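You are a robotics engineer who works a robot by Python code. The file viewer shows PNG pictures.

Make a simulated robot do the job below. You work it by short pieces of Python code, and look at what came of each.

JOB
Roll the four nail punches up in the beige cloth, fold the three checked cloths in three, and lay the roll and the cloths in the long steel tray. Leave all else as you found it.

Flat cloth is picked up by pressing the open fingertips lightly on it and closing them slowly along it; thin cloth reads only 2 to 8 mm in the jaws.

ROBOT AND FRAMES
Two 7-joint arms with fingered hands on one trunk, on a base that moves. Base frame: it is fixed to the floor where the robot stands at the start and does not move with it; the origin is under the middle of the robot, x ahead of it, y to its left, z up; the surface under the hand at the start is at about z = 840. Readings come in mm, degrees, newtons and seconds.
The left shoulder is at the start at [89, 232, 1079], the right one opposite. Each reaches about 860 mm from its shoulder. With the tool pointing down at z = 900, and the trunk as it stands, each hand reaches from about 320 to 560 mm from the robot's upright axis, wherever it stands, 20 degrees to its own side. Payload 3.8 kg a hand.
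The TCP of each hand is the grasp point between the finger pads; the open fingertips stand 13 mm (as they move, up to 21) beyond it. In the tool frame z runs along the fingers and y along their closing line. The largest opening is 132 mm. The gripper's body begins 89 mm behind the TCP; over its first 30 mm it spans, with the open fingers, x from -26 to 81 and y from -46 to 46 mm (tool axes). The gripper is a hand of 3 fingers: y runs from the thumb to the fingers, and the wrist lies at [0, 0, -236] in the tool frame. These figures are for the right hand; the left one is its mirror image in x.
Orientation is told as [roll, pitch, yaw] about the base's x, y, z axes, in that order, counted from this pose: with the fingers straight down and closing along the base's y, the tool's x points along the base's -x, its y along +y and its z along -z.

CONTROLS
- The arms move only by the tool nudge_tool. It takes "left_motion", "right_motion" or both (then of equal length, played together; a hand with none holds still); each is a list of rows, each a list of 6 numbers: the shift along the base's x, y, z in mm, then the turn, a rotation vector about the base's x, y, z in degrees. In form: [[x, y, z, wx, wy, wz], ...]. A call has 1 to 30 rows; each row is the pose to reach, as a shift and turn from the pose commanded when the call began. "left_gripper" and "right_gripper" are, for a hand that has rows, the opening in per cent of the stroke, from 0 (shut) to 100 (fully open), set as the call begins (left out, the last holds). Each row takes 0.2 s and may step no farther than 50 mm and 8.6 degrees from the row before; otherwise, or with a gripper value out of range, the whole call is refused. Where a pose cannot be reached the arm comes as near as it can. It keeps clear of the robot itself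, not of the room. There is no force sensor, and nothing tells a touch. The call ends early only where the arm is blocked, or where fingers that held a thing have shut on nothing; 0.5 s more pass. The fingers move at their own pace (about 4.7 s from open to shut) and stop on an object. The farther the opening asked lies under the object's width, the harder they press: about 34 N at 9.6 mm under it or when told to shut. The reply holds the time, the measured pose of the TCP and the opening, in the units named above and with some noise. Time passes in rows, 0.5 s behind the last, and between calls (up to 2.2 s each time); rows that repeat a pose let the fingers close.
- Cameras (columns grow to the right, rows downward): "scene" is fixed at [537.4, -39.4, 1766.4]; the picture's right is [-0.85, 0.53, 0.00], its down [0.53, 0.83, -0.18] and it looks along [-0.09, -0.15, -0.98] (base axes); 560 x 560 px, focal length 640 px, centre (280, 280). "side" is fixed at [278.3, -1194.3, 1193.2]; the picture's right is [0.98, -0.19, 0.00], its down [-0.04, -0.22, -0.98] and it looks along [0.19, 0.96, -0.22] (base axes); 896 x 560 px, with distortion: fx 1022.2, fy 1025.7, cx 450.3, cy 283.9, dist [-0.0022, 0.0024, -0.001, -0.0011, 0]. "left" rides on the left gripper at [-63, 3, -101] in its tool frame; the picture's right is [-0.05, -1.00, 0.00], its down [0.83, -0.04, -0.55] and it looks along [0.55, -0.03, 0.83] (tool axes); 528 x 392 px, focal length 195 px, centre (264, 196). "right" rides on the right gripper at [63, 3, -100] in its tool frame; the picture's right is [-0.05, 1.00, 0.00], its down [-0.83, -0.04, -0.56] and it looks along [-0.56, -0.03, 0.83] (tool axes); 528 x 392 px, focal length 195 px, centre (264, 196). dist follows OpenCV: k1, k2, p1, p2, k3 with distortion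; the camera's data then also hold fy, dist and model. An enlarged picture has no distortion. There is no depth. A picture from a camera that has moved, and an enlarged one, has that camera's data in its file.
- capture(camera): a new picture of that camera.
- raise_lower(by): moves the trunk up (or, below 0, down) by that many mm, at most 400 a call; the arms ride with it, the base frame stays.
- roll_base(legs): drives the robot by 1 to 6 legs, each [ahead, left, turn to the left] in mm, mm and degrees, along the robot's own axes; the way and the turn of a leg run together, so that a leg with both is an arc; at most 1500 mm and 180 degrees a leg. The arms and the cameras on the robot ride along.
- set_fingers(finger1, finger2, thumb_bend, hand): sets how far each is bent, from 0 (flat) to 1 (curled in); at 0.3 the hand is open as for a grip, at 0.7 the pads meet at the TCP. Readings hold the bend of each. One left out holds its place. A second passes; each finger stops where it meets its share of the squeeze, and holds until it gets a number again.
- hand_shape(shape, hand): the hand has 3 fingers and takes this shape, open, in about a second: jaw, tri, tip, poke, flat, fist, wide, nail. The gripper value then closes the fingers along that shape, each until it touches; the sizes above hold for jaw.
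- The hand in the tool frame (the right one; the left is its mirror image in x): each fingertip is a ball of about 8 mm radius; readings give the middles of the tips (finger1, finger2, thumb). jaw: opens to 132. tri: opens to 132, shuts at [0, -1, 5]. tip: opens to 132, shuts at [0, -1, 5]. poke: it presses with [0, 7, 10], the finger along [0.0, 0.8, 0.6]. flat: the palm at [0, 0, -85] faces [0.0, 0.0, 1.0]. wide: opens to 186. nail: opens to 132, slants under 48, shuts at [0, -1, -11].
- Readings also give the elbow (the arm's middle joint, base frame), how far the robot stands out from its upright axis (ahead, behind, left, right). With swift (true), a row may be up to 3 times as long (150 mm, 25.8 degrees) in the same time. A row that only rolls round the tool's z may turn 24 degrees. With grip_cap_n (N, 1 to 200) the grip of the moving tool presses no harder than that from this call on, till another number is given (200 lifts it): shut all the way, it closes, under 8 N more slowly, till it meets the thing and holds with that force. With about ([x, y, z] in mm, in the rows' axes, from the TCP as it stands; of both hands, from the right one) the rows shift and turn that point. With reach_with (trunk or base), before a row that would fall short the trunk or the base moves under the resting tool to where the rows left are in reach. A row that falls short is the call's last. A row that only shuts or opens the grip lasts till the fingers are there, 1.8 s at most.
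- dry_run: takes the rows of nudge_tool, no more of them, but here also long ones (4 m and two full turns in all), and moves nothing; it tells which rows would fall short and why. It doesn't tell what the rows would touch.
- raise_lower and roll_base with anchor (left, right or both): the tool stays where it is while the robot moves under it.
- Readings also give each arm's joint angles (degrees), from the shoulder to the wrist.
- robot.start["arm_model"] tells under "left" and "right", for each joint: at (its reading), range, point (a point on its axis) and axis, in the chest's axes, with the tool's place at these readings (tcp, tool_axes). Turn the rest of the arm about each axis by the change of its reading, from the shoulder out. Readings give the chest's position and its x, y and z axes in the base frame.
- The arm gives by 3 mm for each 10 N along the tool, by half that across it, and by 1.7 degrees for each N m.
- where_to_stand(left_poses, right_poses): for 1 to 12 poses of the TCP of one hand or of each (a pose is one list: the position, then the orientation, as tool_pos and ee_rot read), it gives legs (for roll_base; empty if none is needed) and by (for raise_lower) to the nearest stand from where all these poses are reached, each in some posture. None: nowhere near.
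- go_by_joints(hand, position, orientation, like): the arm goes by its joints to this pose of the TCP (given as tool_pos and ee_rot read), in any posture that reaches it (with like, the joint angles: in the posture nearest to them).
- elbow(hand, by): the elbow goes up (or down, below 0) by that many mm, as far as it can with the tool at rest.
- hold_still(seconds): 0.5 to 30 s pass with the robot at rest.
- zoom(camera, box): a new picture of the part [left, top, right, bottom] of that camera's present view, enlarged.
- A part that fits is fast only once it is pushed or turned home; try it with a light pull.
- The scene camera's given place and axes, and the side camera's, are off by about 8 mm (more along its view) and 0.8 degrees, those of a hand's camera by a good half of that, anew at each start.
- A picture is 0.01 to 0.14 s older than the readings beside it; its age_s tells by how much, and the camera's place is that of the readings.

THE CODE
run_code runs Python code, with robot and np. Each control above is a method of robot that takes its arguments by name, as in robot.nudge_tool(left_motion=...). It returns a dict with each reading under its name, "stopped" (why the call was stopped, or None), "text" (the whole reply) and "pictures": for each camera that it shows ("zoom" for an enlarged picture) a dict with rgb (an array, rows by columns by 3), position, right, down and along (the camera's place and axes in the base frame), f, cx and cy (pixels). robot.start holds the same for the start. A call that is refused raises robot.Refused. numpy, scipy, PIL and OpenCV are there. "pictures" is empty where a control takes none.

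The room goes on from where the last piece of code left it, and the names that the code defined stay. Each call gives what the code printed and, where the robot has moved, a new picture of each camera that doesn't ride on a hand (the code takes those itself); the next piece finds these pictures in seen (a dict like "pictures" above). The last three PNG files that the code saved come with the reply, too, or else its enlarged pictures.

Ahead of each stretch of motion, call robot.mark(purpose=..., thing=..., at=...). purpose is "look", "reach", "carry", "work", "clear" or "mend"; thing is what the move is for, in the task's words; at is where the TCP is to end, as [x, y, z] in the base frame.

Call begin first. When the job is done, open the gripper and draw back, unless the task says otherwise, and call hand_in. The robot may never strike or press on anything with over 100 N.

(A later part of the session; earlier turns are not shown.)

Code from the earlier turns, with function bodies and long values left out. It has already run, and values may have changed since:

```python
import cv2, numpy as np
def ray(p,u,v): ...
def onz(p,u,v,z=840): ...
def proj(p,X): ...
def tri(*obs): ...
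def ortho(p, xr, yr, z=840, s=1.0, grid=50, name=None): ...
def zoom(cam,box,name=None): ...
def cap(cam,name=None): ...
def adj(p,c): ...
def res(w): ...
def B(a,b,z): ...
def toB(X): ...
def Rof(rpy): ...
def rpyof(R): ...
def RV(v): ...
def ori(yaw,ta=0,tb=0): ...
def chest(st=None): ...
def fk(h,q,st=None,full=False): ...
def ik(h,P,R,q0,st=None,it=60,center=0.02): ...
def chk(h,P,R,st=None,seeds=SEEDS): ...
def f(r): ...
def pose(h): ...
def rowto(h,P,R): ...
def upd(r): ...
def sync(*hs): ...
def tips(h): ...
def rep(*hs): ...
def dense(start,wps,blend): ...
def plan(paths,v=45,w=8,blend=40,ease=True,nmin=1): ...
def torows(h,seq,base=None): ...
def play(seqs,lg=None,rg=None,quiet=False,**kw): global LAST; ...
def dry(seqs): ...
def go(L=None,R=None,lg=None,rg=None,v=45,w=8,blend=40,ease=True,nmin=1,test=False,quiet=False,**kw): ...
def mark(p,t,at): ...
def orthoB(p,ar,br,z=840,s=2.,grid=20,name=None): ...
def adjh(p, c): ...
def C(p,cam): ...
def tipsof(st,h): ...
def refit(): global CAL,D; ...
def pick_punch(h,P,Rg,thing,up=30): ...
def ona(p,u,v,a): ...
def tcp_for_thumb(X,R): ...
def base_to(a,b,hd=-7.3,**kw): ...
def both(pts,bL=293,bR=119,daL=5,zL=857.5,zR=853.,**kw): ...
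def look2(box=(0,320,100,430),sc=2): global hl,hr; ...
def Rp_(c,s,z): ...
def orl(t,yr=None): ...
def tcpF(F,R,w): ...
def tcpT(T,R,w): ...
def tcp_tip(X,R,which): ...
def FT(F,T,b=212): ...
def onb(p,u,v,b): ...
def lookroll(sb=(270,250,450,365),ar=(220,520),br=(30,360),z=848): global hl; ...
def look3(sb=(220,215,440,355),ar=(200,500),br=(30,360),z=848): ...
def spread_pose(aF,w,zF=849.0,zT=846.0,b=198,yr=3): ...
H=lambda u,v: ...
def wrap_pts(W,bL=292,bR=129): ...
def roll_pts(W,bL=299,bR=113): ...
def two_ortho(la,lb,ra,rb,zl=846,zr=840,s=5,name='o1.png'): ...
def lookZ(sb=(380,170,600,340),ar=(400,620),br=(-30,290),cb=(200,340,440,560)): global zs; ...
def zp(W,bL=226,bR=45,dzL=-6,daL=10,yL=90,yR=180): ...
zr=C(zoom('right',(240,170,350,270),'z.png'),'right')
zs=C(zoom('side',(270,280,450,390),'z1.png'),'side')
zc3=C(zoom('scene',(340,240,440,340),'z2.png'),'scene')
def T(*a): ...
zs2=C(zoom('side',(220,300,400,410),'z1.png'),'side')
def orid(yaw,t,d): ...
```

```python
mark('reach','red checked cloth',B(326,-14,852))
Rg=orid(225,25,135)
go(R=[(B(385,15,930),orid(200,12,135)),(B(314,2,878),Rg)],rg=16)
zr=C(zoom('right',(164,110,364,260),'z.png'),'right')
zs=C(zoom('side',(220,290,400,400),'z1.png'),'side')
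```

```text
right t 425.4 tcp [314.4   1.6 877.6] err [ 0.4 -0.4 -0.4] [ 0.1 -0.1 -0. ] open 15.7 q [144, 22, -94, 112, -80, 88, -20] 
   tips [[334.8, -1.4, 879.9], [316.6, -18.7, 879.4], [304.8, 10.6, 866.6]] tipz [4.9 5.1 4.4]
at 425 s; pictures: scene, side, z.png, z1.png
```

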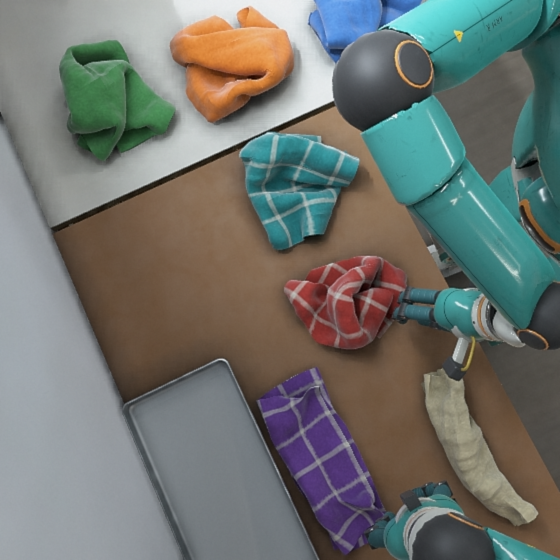

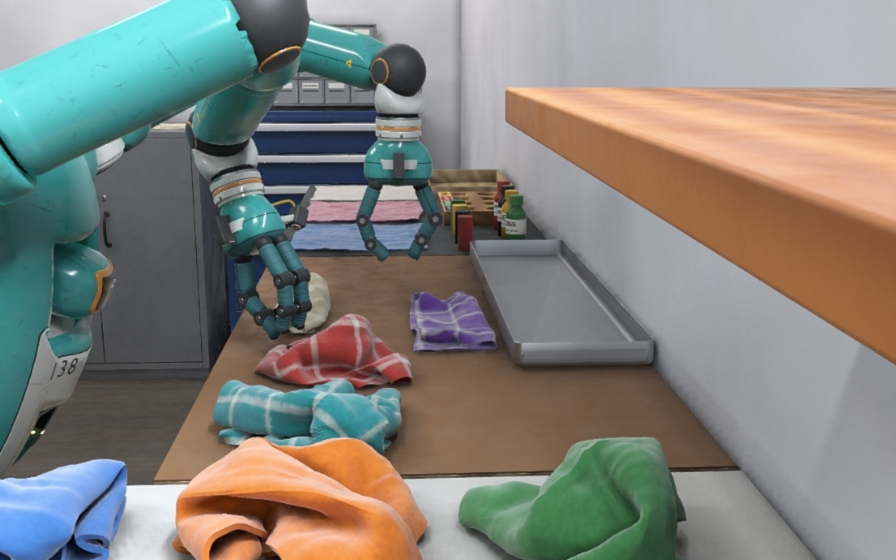

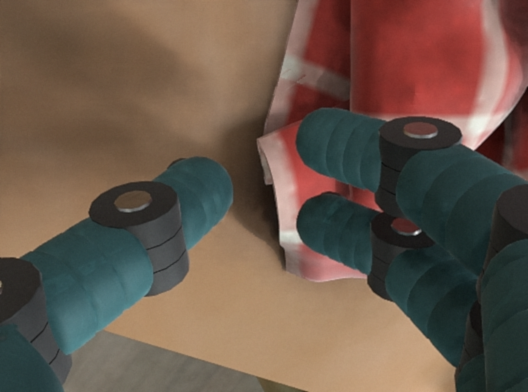

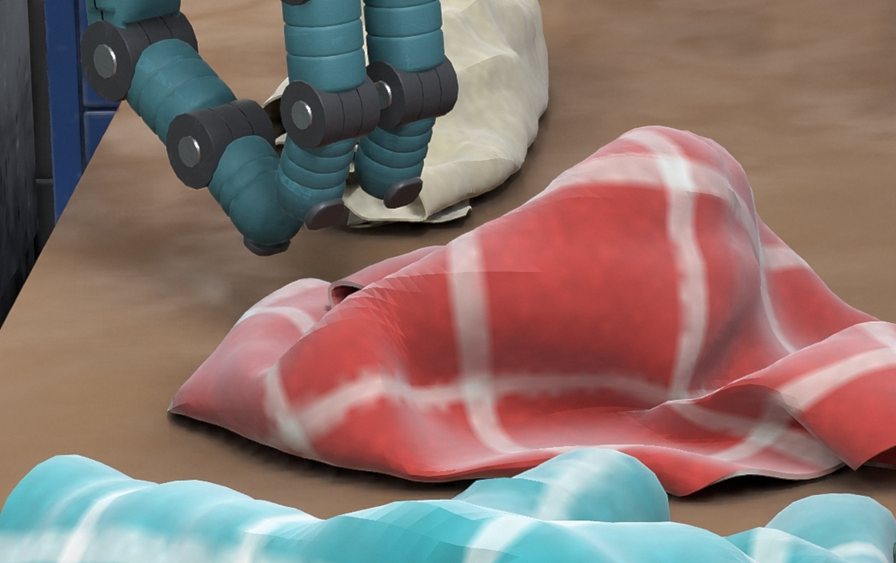

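```python
for nm,o in {'R2':[(zc3,358,424),(zr,257,141)],'cross':[(zc3,385,297),(zr,280,240)],'cross2':[(zs,246,312),(zr,290,238)]}.items():
    X,r=tri(*o);print(nm,toB(X),r)
for z in(845,850,855,860):print(z,toB(onz(zr,257,141,z)),toB(onz(zr,280,240,z)))
print(toB(onz(zr,282,65,838)),toB(onz(zr,266,118,838)))
zt=C(zoom('scene',(225,115,385,275),'z2.png'),'scene')
```

```text
R2 [323.7  -4.4 851.2] [0.8, 0.8]
cross [302.9 -30.1 856.4] [1.1, 1.1]
cross2 [305.1 -31.5 858.1] [0.7, 0.7]
845 [322.6  -8.8 845. ] [298.9 -40.8 845. ]
850 [322.9  -5.5 850. ] [300.2 -36.2 850. ]
855 [323.3  -2.1 855. ] [301.4 -31.7 855. ]
860 [323.6   1.2 860. ] [302.7 -27.1 860. ]
[344.8  -4.7 838. ] [329.5 -11.1 838. ]
at 425 s; pictures: z2.png
```

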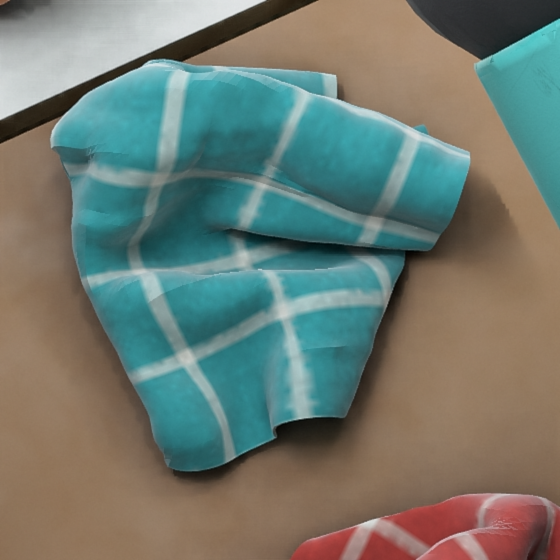

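```python
go(R=[(B(321,-13,860),Rg)],nmin=3)
play({'right':[(B(323,-15,860.5),Rg),(B(325.5,-17.5,861.5),Rg),(B(327,-19,862),Rg),(B(327,-19,862),Rg)]},rg=0,grip_cap_n=20)
zr=C(zoom('right',(164,110,364,260),'z.png'),'right')
zs=C(zoom('side',(220,290,400,400),'z1.png'),'side')
```

```text
right t 426.4 tcp [321.5 -13.1 860.1] err [ 0.5 -0.1  0.1] [ 0.1 -0.  -0.1] open 15.7 q [142, 24, -97, 114, -83, 86, -19] 
   tips [[341.9, -16.1, 862.4], [323.7, -33.3, 861.9], [311.9, -4.0, 849.1]] tipz [4.9 5.1 4.4]
right t 427.7 tcp [326.9 -19.1 862.2] err [-0.1 -0.1  0.2] [ 0.1 -0.  -0.1] open 0.0 q [142, 25, -97, 114, -83, 86, -20] 
   tips [[339.2, -14.5, 857.8], [322.3, -31.5, 858.5], [325.3, -16.6, 855.1]] tipz [6.3 5.7 5.2]
at 428 s; pictures: scene, side, z.png, z1.png
```

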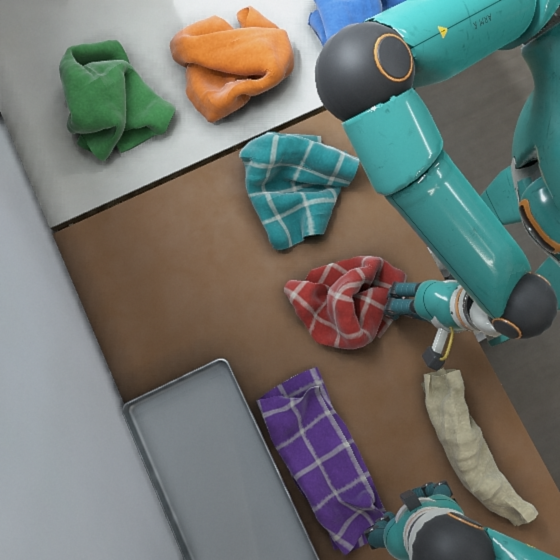

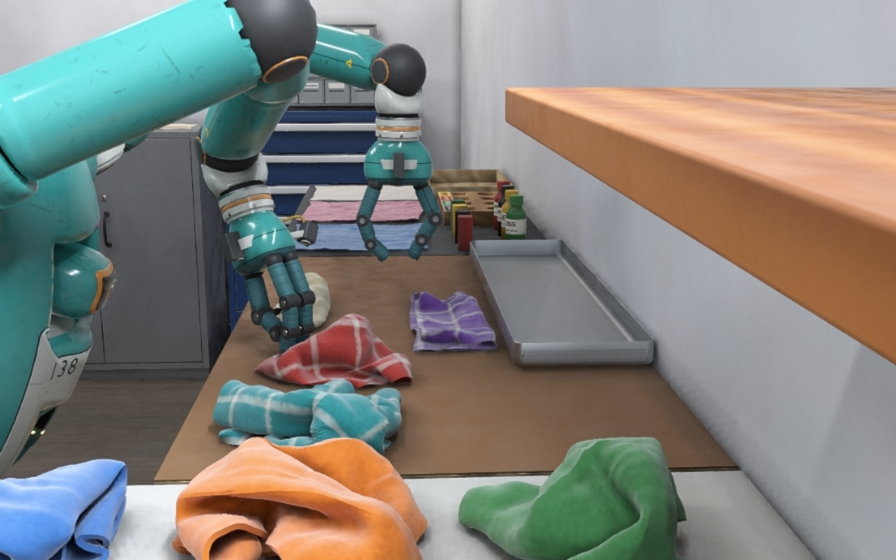

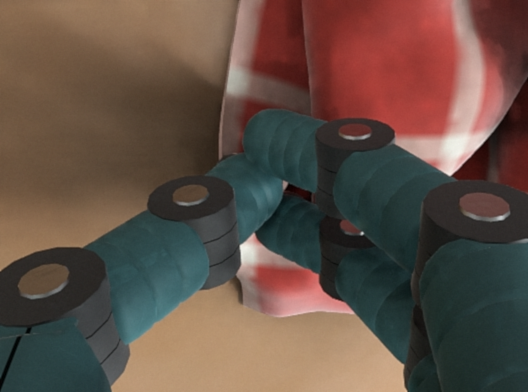

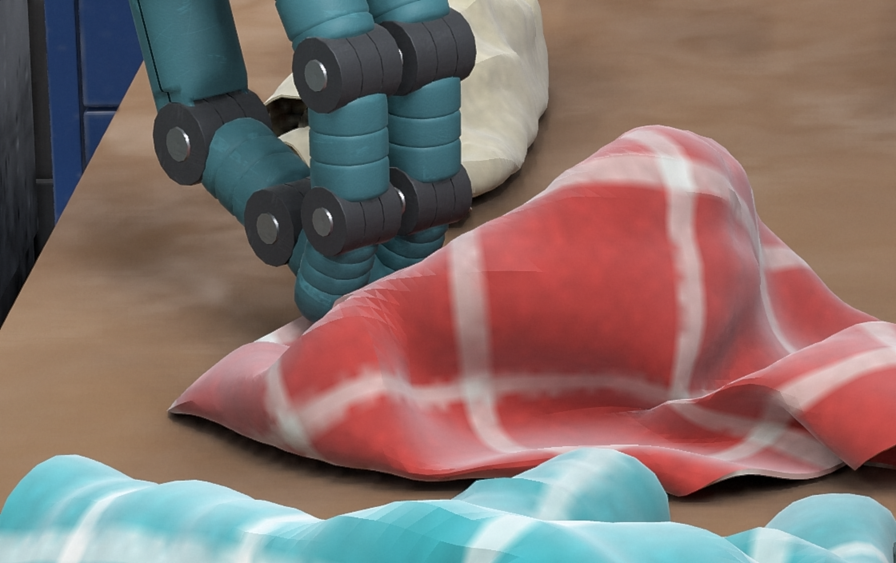

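```python
mark('mend','red checked cloth',B(320,-10,885))
go(R=[(B(320,-10,885),orid(225,12,135))],nmin=3)
zr=C(zoom('right',(164,110,364,260),'z.png'),'right')
zs=C(zoom('side',(220,290,400,400),'z1.png'),'side')
```

```text
right t 429.0 tcp [320.3 -10.1 884.8] err [ 0.3 -0.1 -0.2] [-0.1  0.  -0.1] open 0.0 q [139, 33, -91, 115, -78, 82, -27] 
   tips [[329.2, -2.3, 880.2], [315.7, -21.7, 881.0], [319.6, -9.1, 880.3]] tipz [4.6 4.8 4.2]
at 429 s; pictures: scene, side, z.png, z1.png
```

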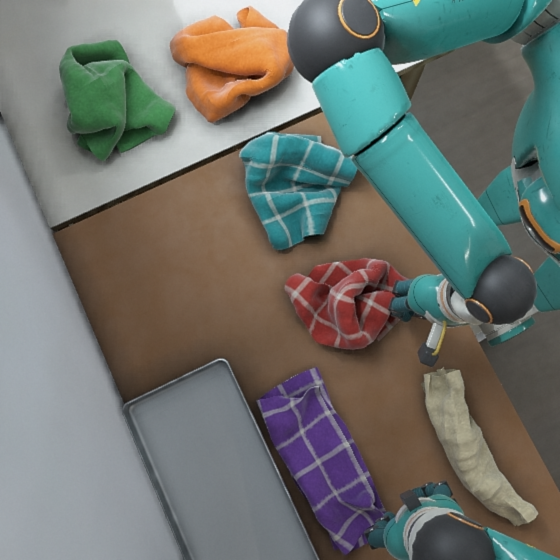

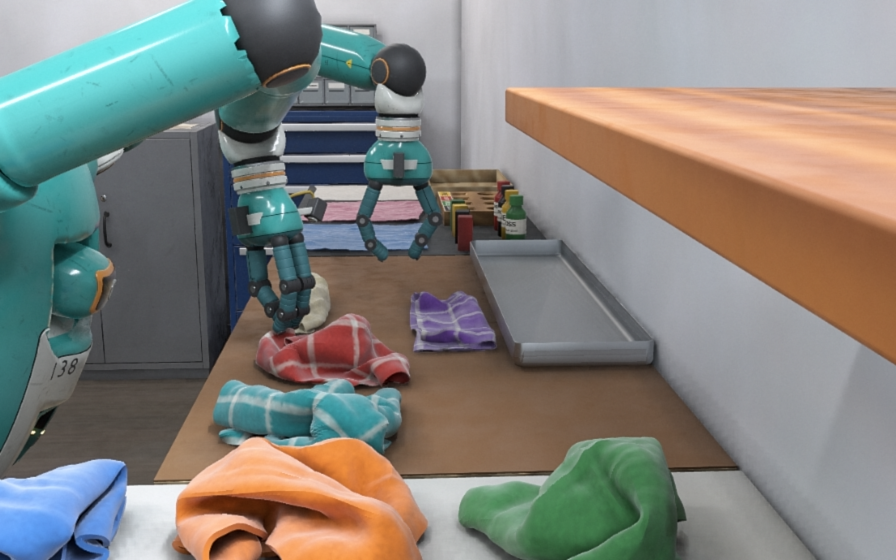

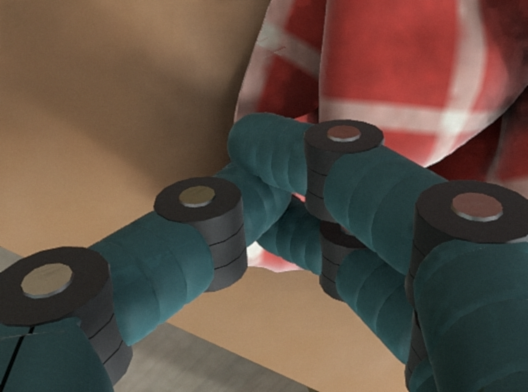

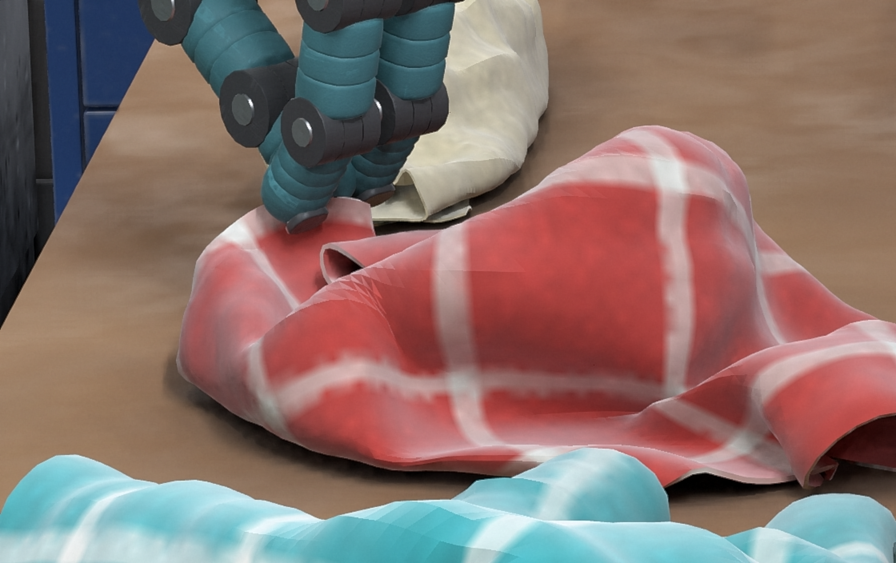

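```python
mark('work','red checked cloth',B(335,-100,990))
go(R=[(B(320,-25,930),orid(215,5,135)),(B(335,-100,990),ori(170,0,-5))],L=[(B(400,90,930),ori(60,0,5))],v=30)
look2((0,392,0,528),1.5)
zs=C(zoom('side',(200,180,460,400),'z1.png'),'side')
```

```text
left t 431.5 tcp [400.1  89.1 930. ] err [ 0.1 -0.9  0. ] [-0.2 -0.1 -0.1] open 27.8 q [138, 70, -97, 116, -67, 74, 40] 
   tips [[388.3, 109.6, 922.7], [376.4, 88.3, 924.4], [419.8, 77.2, 926.5]] tipz [5.4 5.6 4.6]
right t 431.5 tcp [ 335.2 -100.8  989.5] err [ 0.2 -0.8 -0.5] [0.1 0.1 0.1] open 0.0 q [144, 64, -86, 120, -60, 80, 4] 
   tips [[346.7, -105.5, 985.0], [323.9, -95.8, 987.1], [335.9, -98.6, 987.9]] tipz [4.  2.9 1.8]
at 431 s; pictures: scene, side, h.png, z1.png
```

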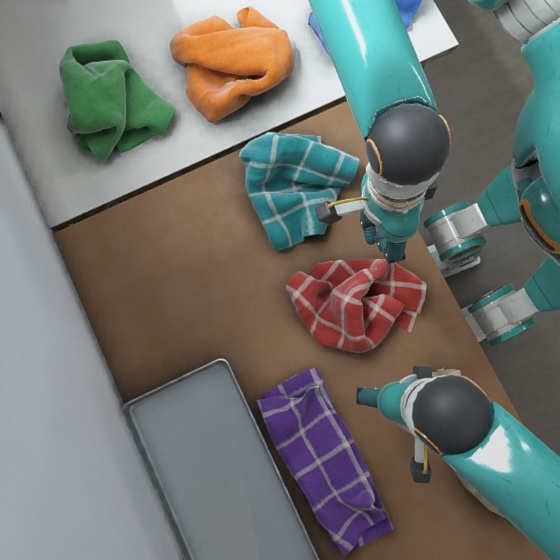

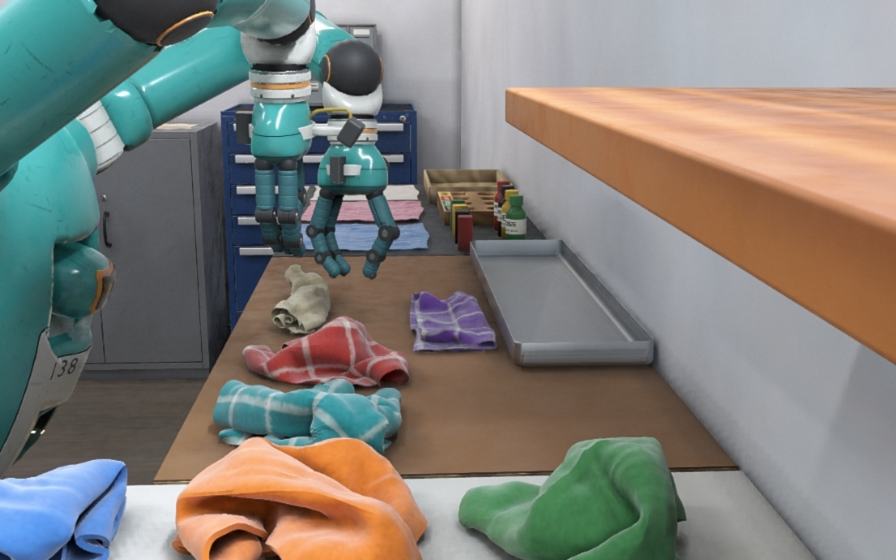

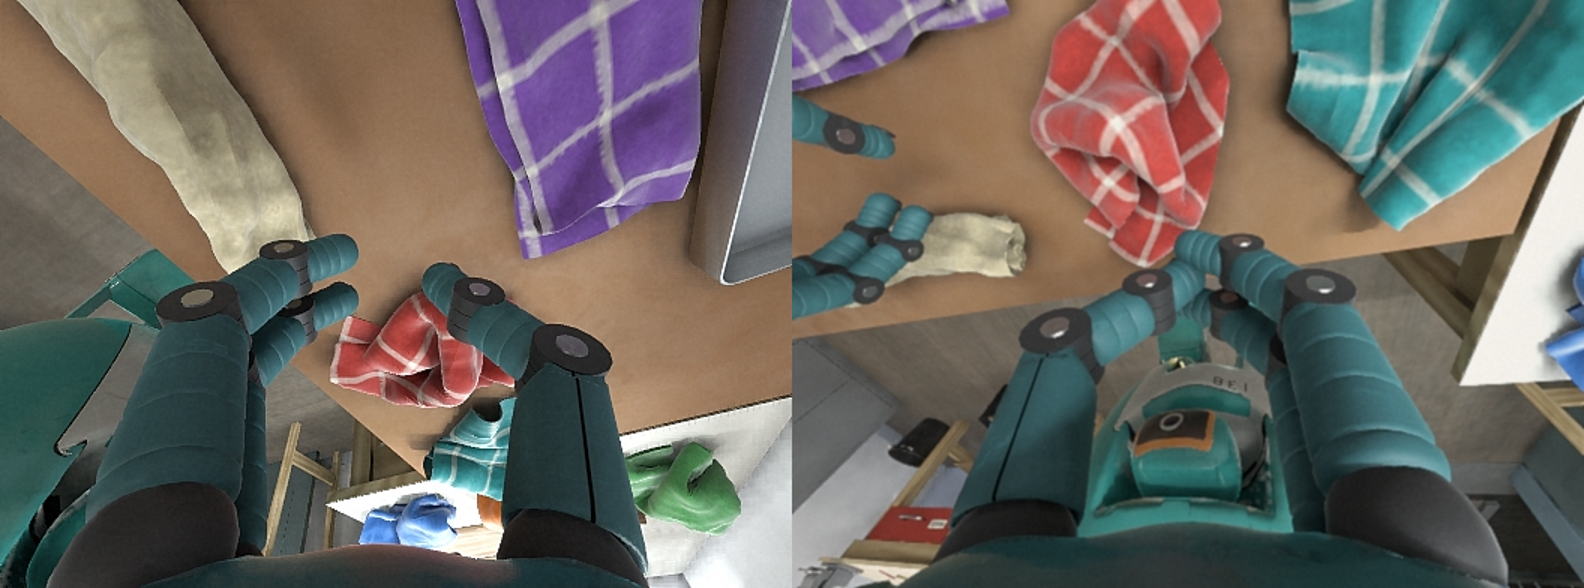

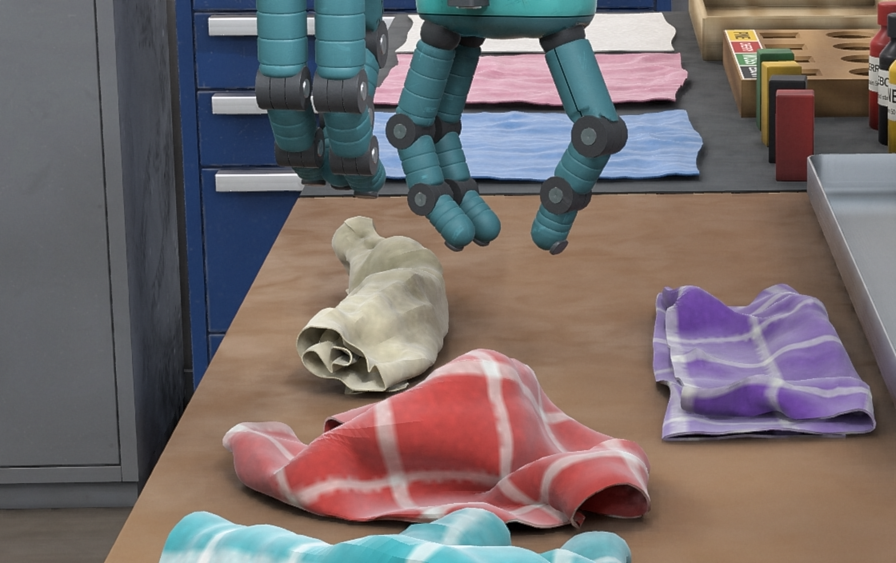

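```python
zc3=C(zoom('scene',(275,230,445,400)),'scene')
orthoB(zc3,(260,480),(-140,60),z=850,s=4,grid=20,name='o.png')
zl=C(zoom('left',(200,170,360,290),'z.png'),'left')
zr=C(zoom('right',(150,70,310,190),'z2.png'),'right')
```

```text
at 431 s; pictures: o.png, z.png, z2.png
```

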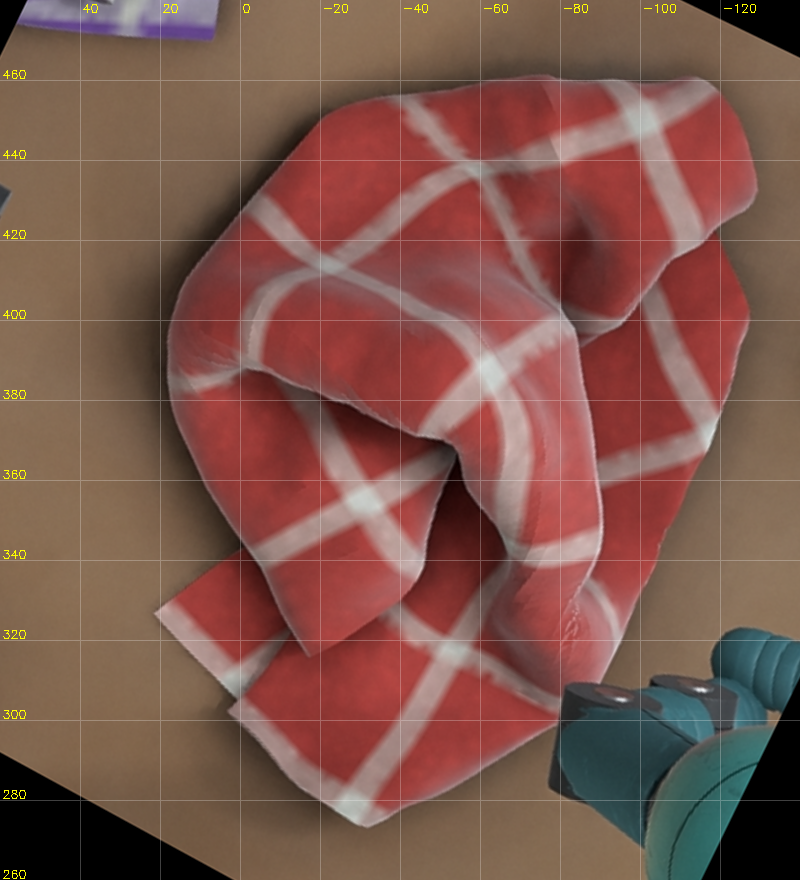

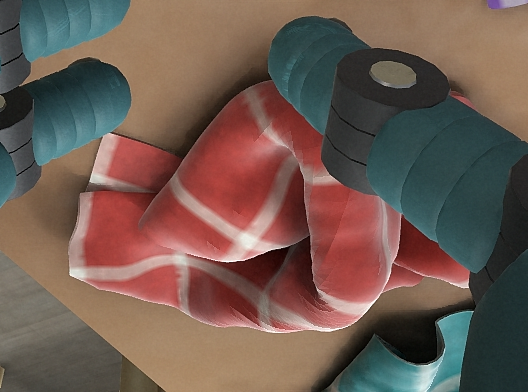

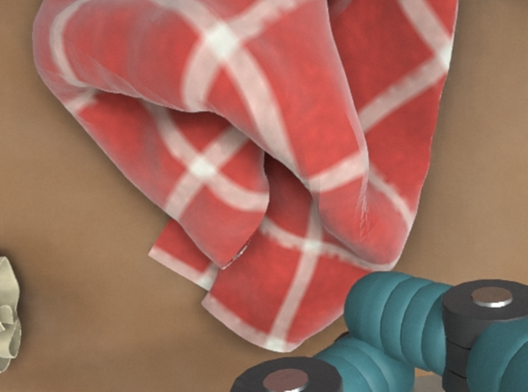

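```python
def po(pic,a,b,z): return proj(pic,B(a,b,z))
print(po(zc3,302,3,850))
pts={'R2':((302,3),(202,301),(79,193)),'cross':((278,-29),(277,343),(75,272)),'X2':((316,-53),(312,246),(184,259)),'upper':((316,-17),(223,266),(139,228)),'R1':((326,21),(149,252),(104,132))}
for nm,(o,r_,l_) in pts.items():
    u=po(zc3,*o,850)
    u=np.ravel(u)
    X,r=tri((zc3,u[0],u[1]),(zr,*r_),(zl,*l_));print(nm,toB(X),r)
```

```text
[477.4 275.1]
R2 [300.3   0.6 847.1] [2.5, 2.0, 1.1]
cross [279.6 -30.1 858.9] [1.9, 1.6, 0.6]
X2 [316.6 -55.4 850.9] [2.5, 2.3, 2.5]
upper [317.3 -19.1 858. ] [2.6, 2.0, 1.2]
R1 [323.   18.5 839.3] [2.5, 1.7, 1.3]
at 431 s; pictures: none, as the robot has not moved
```

```python
E=np.array([285.2,-21.8]);n=np.array([.83,-.56]);Rg=orid(236,29,146)
def tcp_for_thumb(t,z,op,lean=29):
    s,c=np.sin(np.radians(lean)),np.cos(np.radians(lean));hs=op/2+8.3
    return B(*(E+n*(t-4.4*s+hs*c)),z+4.4*c+hs*s)
P0=tcp_for_thumb(-14,849,26);print(toB(P0))
W=[(B(300,-35,935),orid(210,15,146)),(P0+[0,0,25],Rg),(P0,Rg)]
s=go(R=W,test=True)
```

```text
[287.3 -23.2 863.2]
12 rows every row is in reach
at 431 s; pictures: scene, side
```

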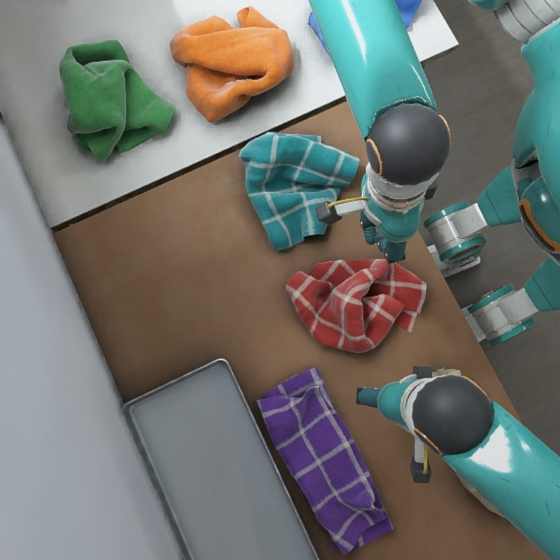

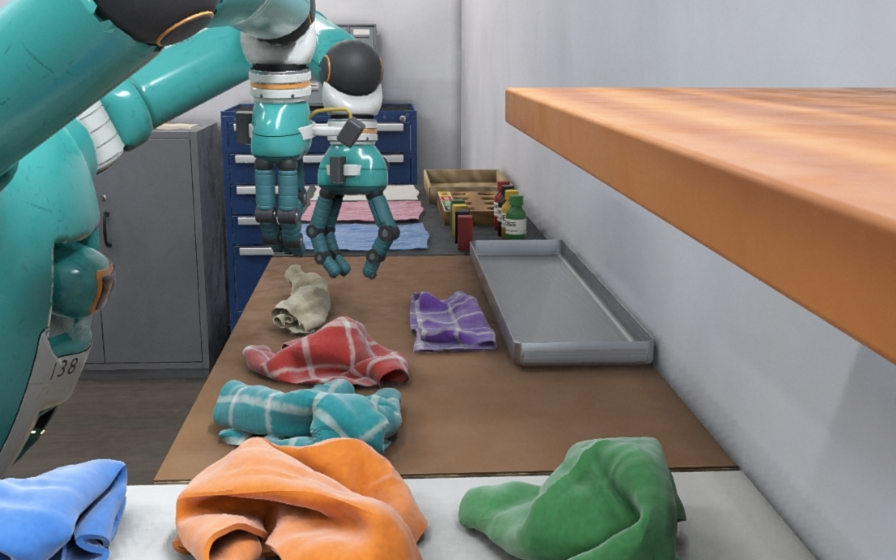

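```python
mark('mend','red checked cloth',P0)
play(s,rg=26)
zr=C(zoom('right',(164,110,364,260),'z.png'),'right')
zs=C(zoom('side',(200,290,380,400),'z1.png'),'side')
```

```text
right t 434.3 tcp [286.9 -23.7 863. ] err [-0.3 -0.5 -0.2] [-0.1 -0.  -0.1] open 25.9 q [146, 21, -96, 124, -86, 87, -17] 
   tips [[310.9, -25.7, 869.6], [297.2, -45.4, 869.0], [272.7, -14.5, 848.4]] tipz [4.4 4.8 4.5]
at 434 s; pictures: scene, side, z.png, z1.png
```

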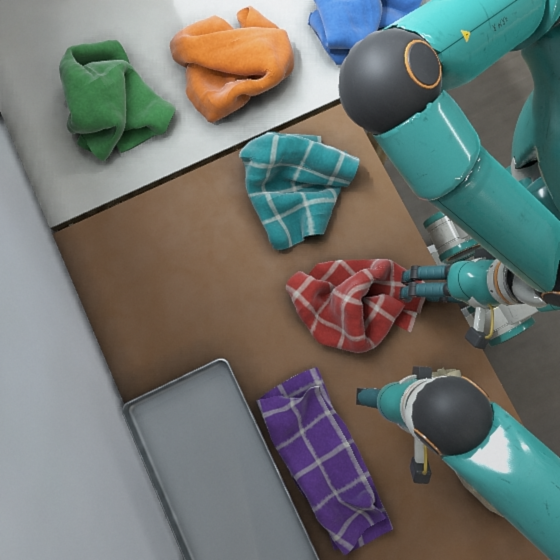

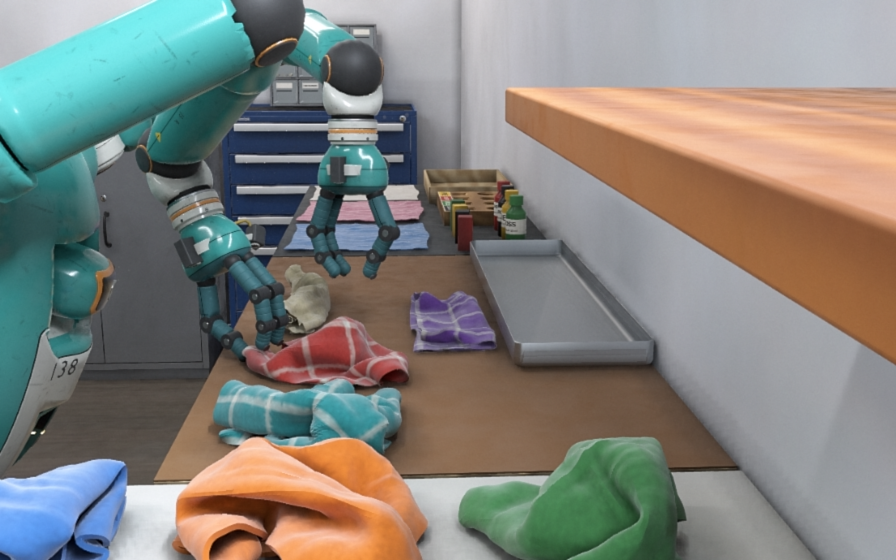

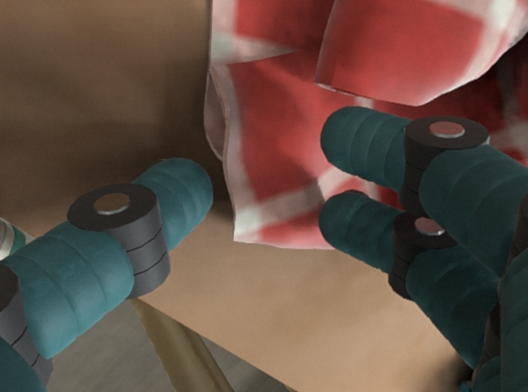

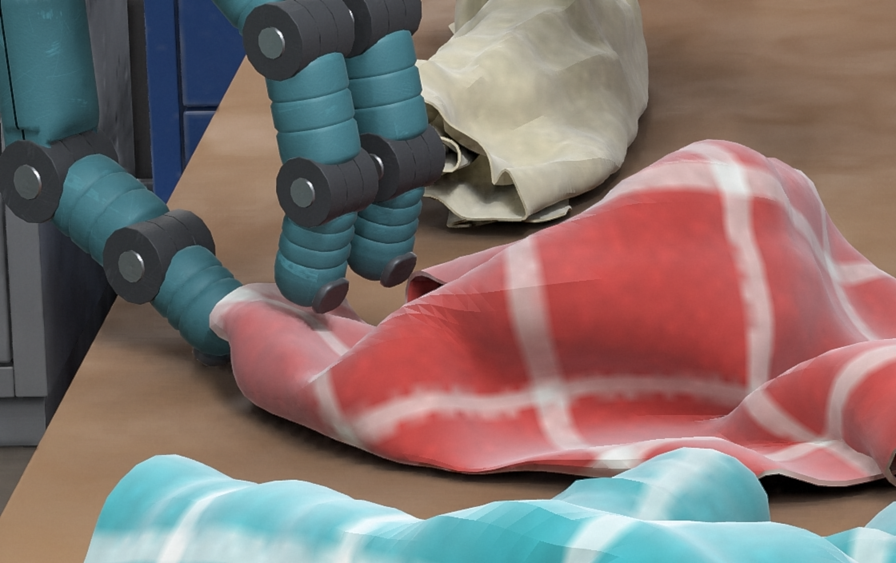

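```python
P1=tcp_for_thumb(7,849,16);print(toB(P1))
play({'right':[(P0+(P1-P0)*k,Rg) for k in(.25,.5,.75,1)]},rg=16)
zr=C(zoom('right',(164,110,364,260),'z.png'),'right')
zs=C(zoom('side',(200,290,380,400),'z1.png'),'side')
```

```text
[301.1 -32.5 860.8]
right t 435.6 tcp [301.2 -32.9 860.4] err [ 0.1 -0.4 -0.4] [-0.1 -0.  -0.2] open 11.1 q [145, 24, -98, 124, -88, 86, -19] 
   tips [[315.3, -28.2, 861.6], [302.6, -48.1, 862.1], [296.0, -29.6, 855.2]] tipz [3.3 3.2 1.5]
at 436 s; pictures: scene, side, z.png, z1.png
```

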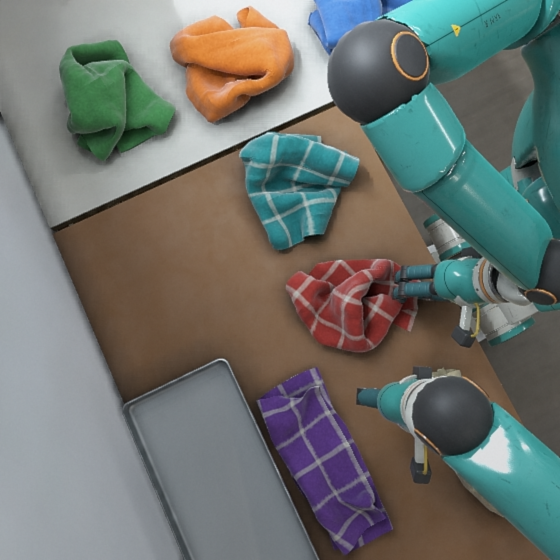

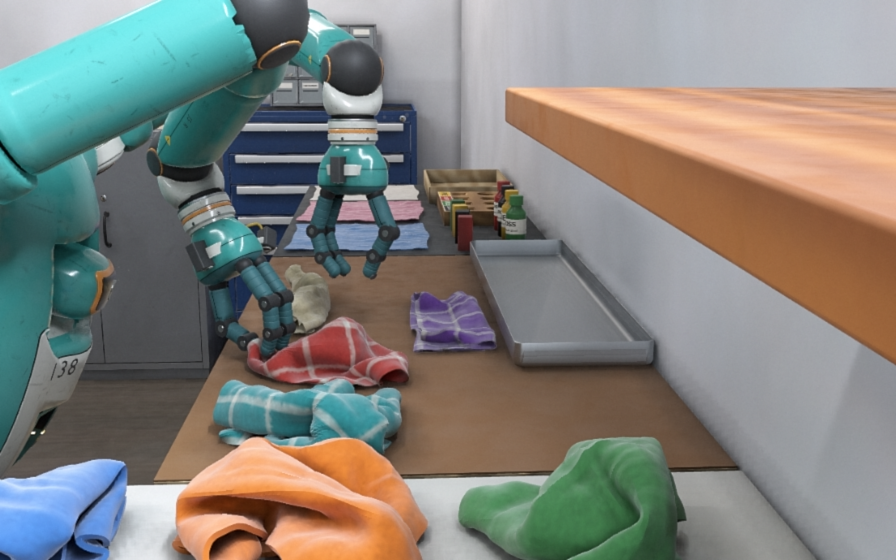

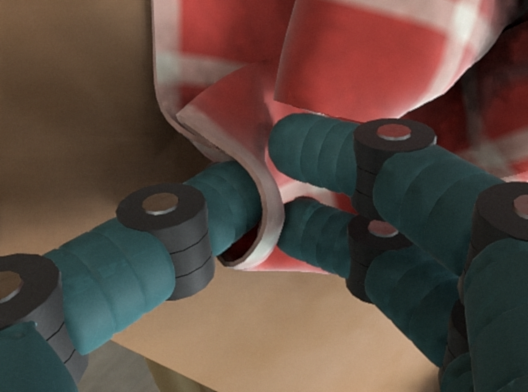

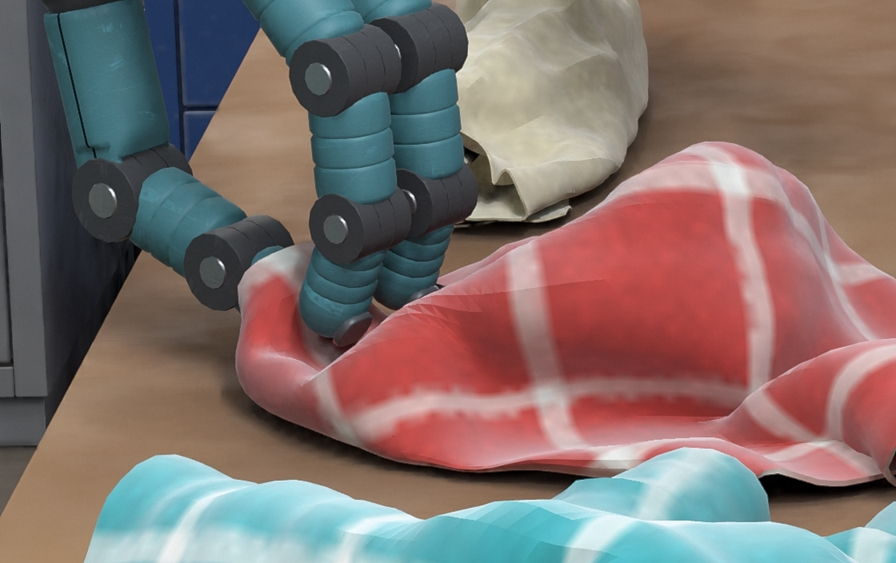

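```python
P2=P1+B(*(n*3),-1)
play({'right':[(P2,Rg)]*3},rg=0,grip_cap_n=22)
mark('work','red checked cloth',B(320,-100,990))
go(R=[(B(298,-35,905),orid(230,15,146))],v=20)
zr=C(zoom('right',(164,110,364,260),'z.png'),'right')
zs=C(zoom('side',(200,260,420,400),'z1.png'),'side')
```

```text
right t 436.7 tcp [303.9 -34.4 859.4] err [ 0.4 -0.2 -0.4] [-0.1 -0.  -0.2] open 6.2 q [144, 24, -98, 124, -88, 86, -20] 
   tips [[317.4, -29.7, 860.8], [301.5, -48.2, 859.4], [301.5, -32.1, 856.2]] tipz [2.9 2.8 1.2]
right t 438.0 tcp [298.4 -35.5 904.5] err [ 0.4 -0.5 -0.5] [0.  0.1 0.1] open 5.0 q [143, 37, -90, 124, -78, 82, -26] 
   tips [[311.9, -31.0, 903.1], [294.5, -48.8, 902.7], [295.7, -32.5, 902.2]] tipz [3.6 2.8 1.2]
at 438 s; pictures: scene, side, z.png, z1.png
```

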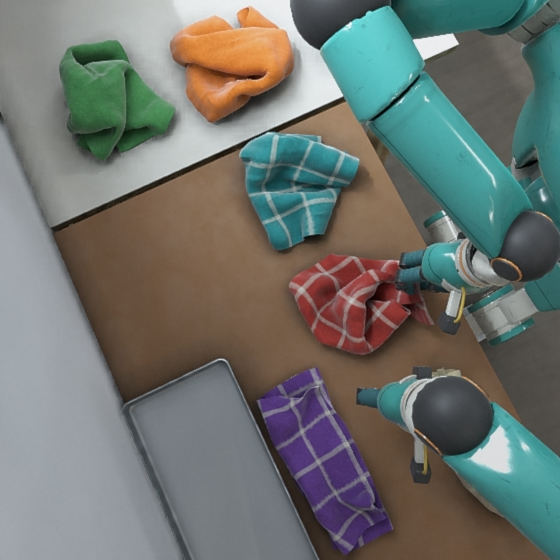

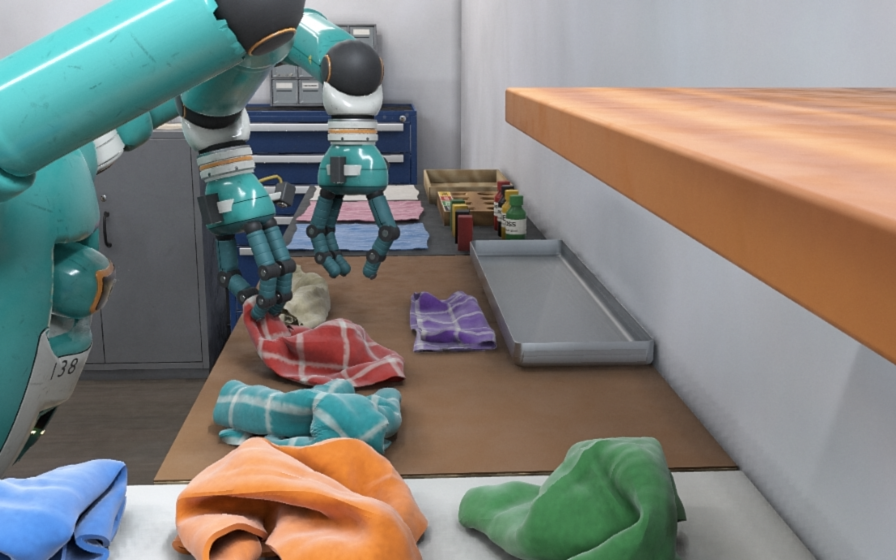

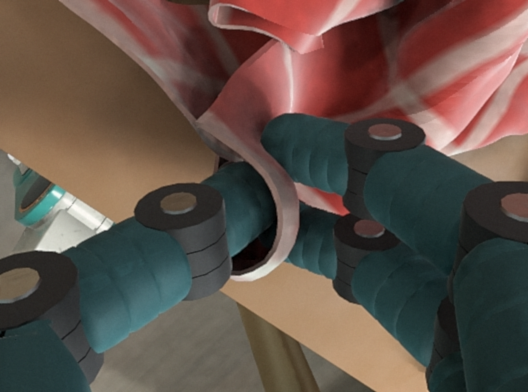

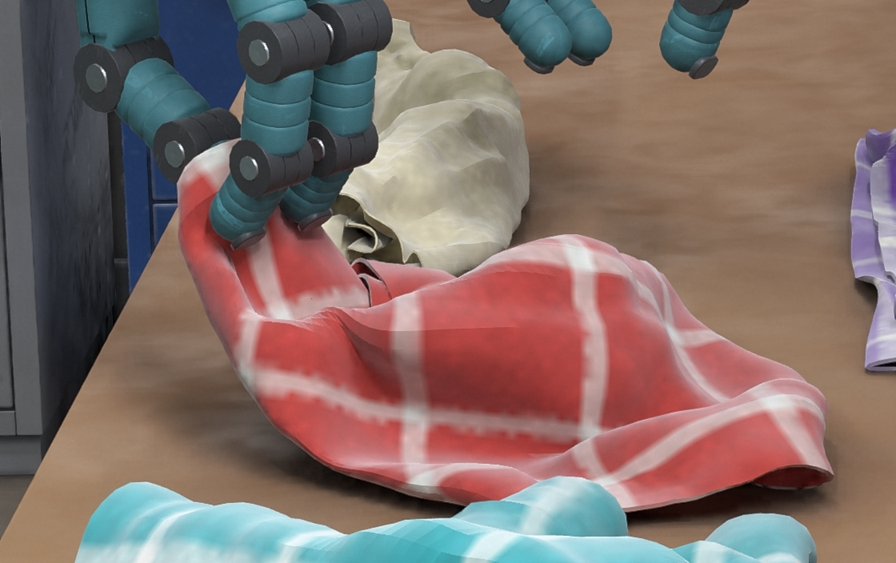

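```python
zc3=C(zoom('scene',(280,220,460,400)),'scene')
orthoB(zc3,(240,470),(-150,70),z=850,s=4,grid=20,name='o.png')
zl=C(zoom('left',(170,150,360,290),'z.png'),'left')
zr=C(zoom('right',(100,20,380,230),'z2.png'),'right')
```

```text
at 438 s; pictures: o.png, z.png, z2.png
```

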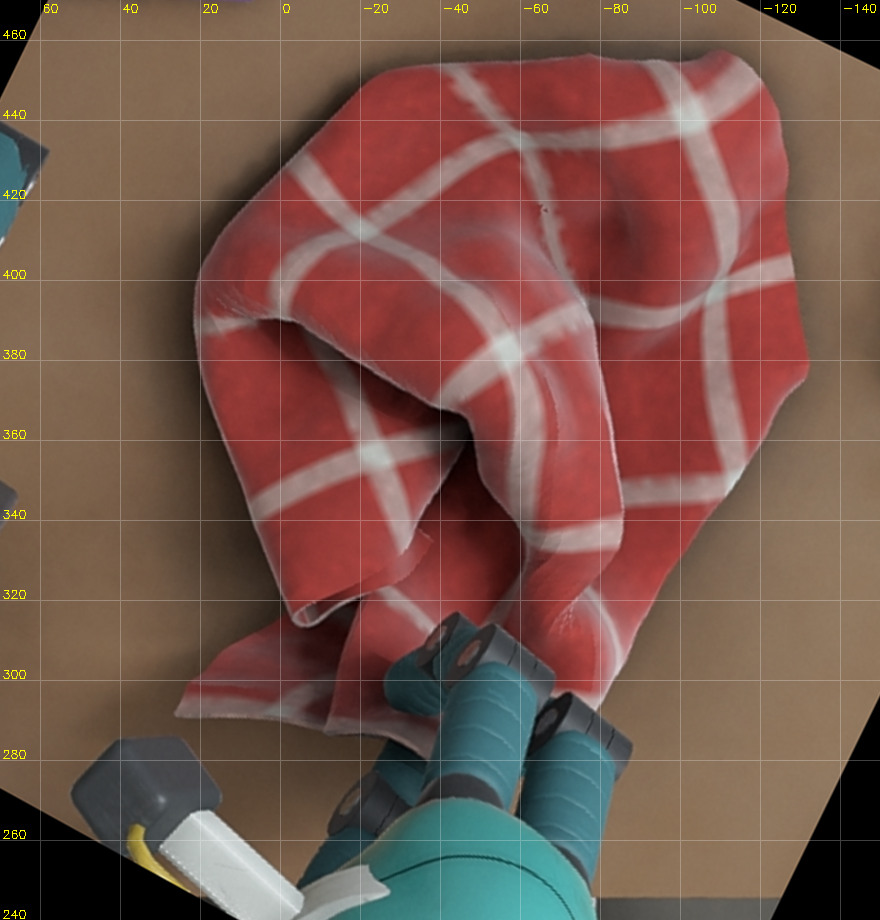

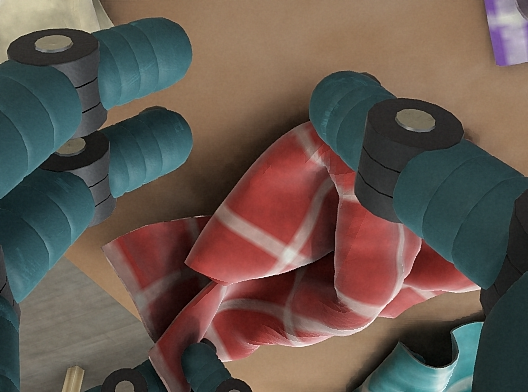

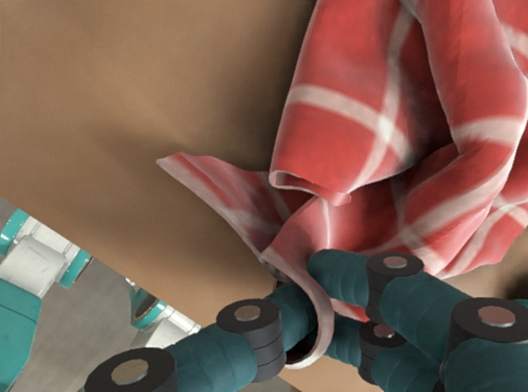

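```python
mark('work','red checked cloth',B(345,-95,985))
go(R=[(B(345,-95,985),ori(190,0,-8))],v=30)
zc3=C(zoom('scene',(280,200,480,400)),'scene')
orthoB(zc3,(240,470),(-170,70),z=870,s=3,grid=20,name='o.png')
look2((0,392,0,528),1.5)
zs=C(zoom('side',(180,200,480,400),'z1.png'),'side')
```

```text
right t 440.2 tcp [345.8 -95.2 985.4] err [ 0.8 -0.2  0.4] [ 0.   0.1 -0.2] open 4.7 q [141, 64, -85, 119, -61, 78, -17] 
   tips [[358.8, -99.3, 981.2], [334.0, -101.9, 981.6], [345.2, -90.7, 984.7]] tipz [3.6 2.8 1.3]
at 441 s; pictures: scene, side, o.png, h.png, z1.png
```

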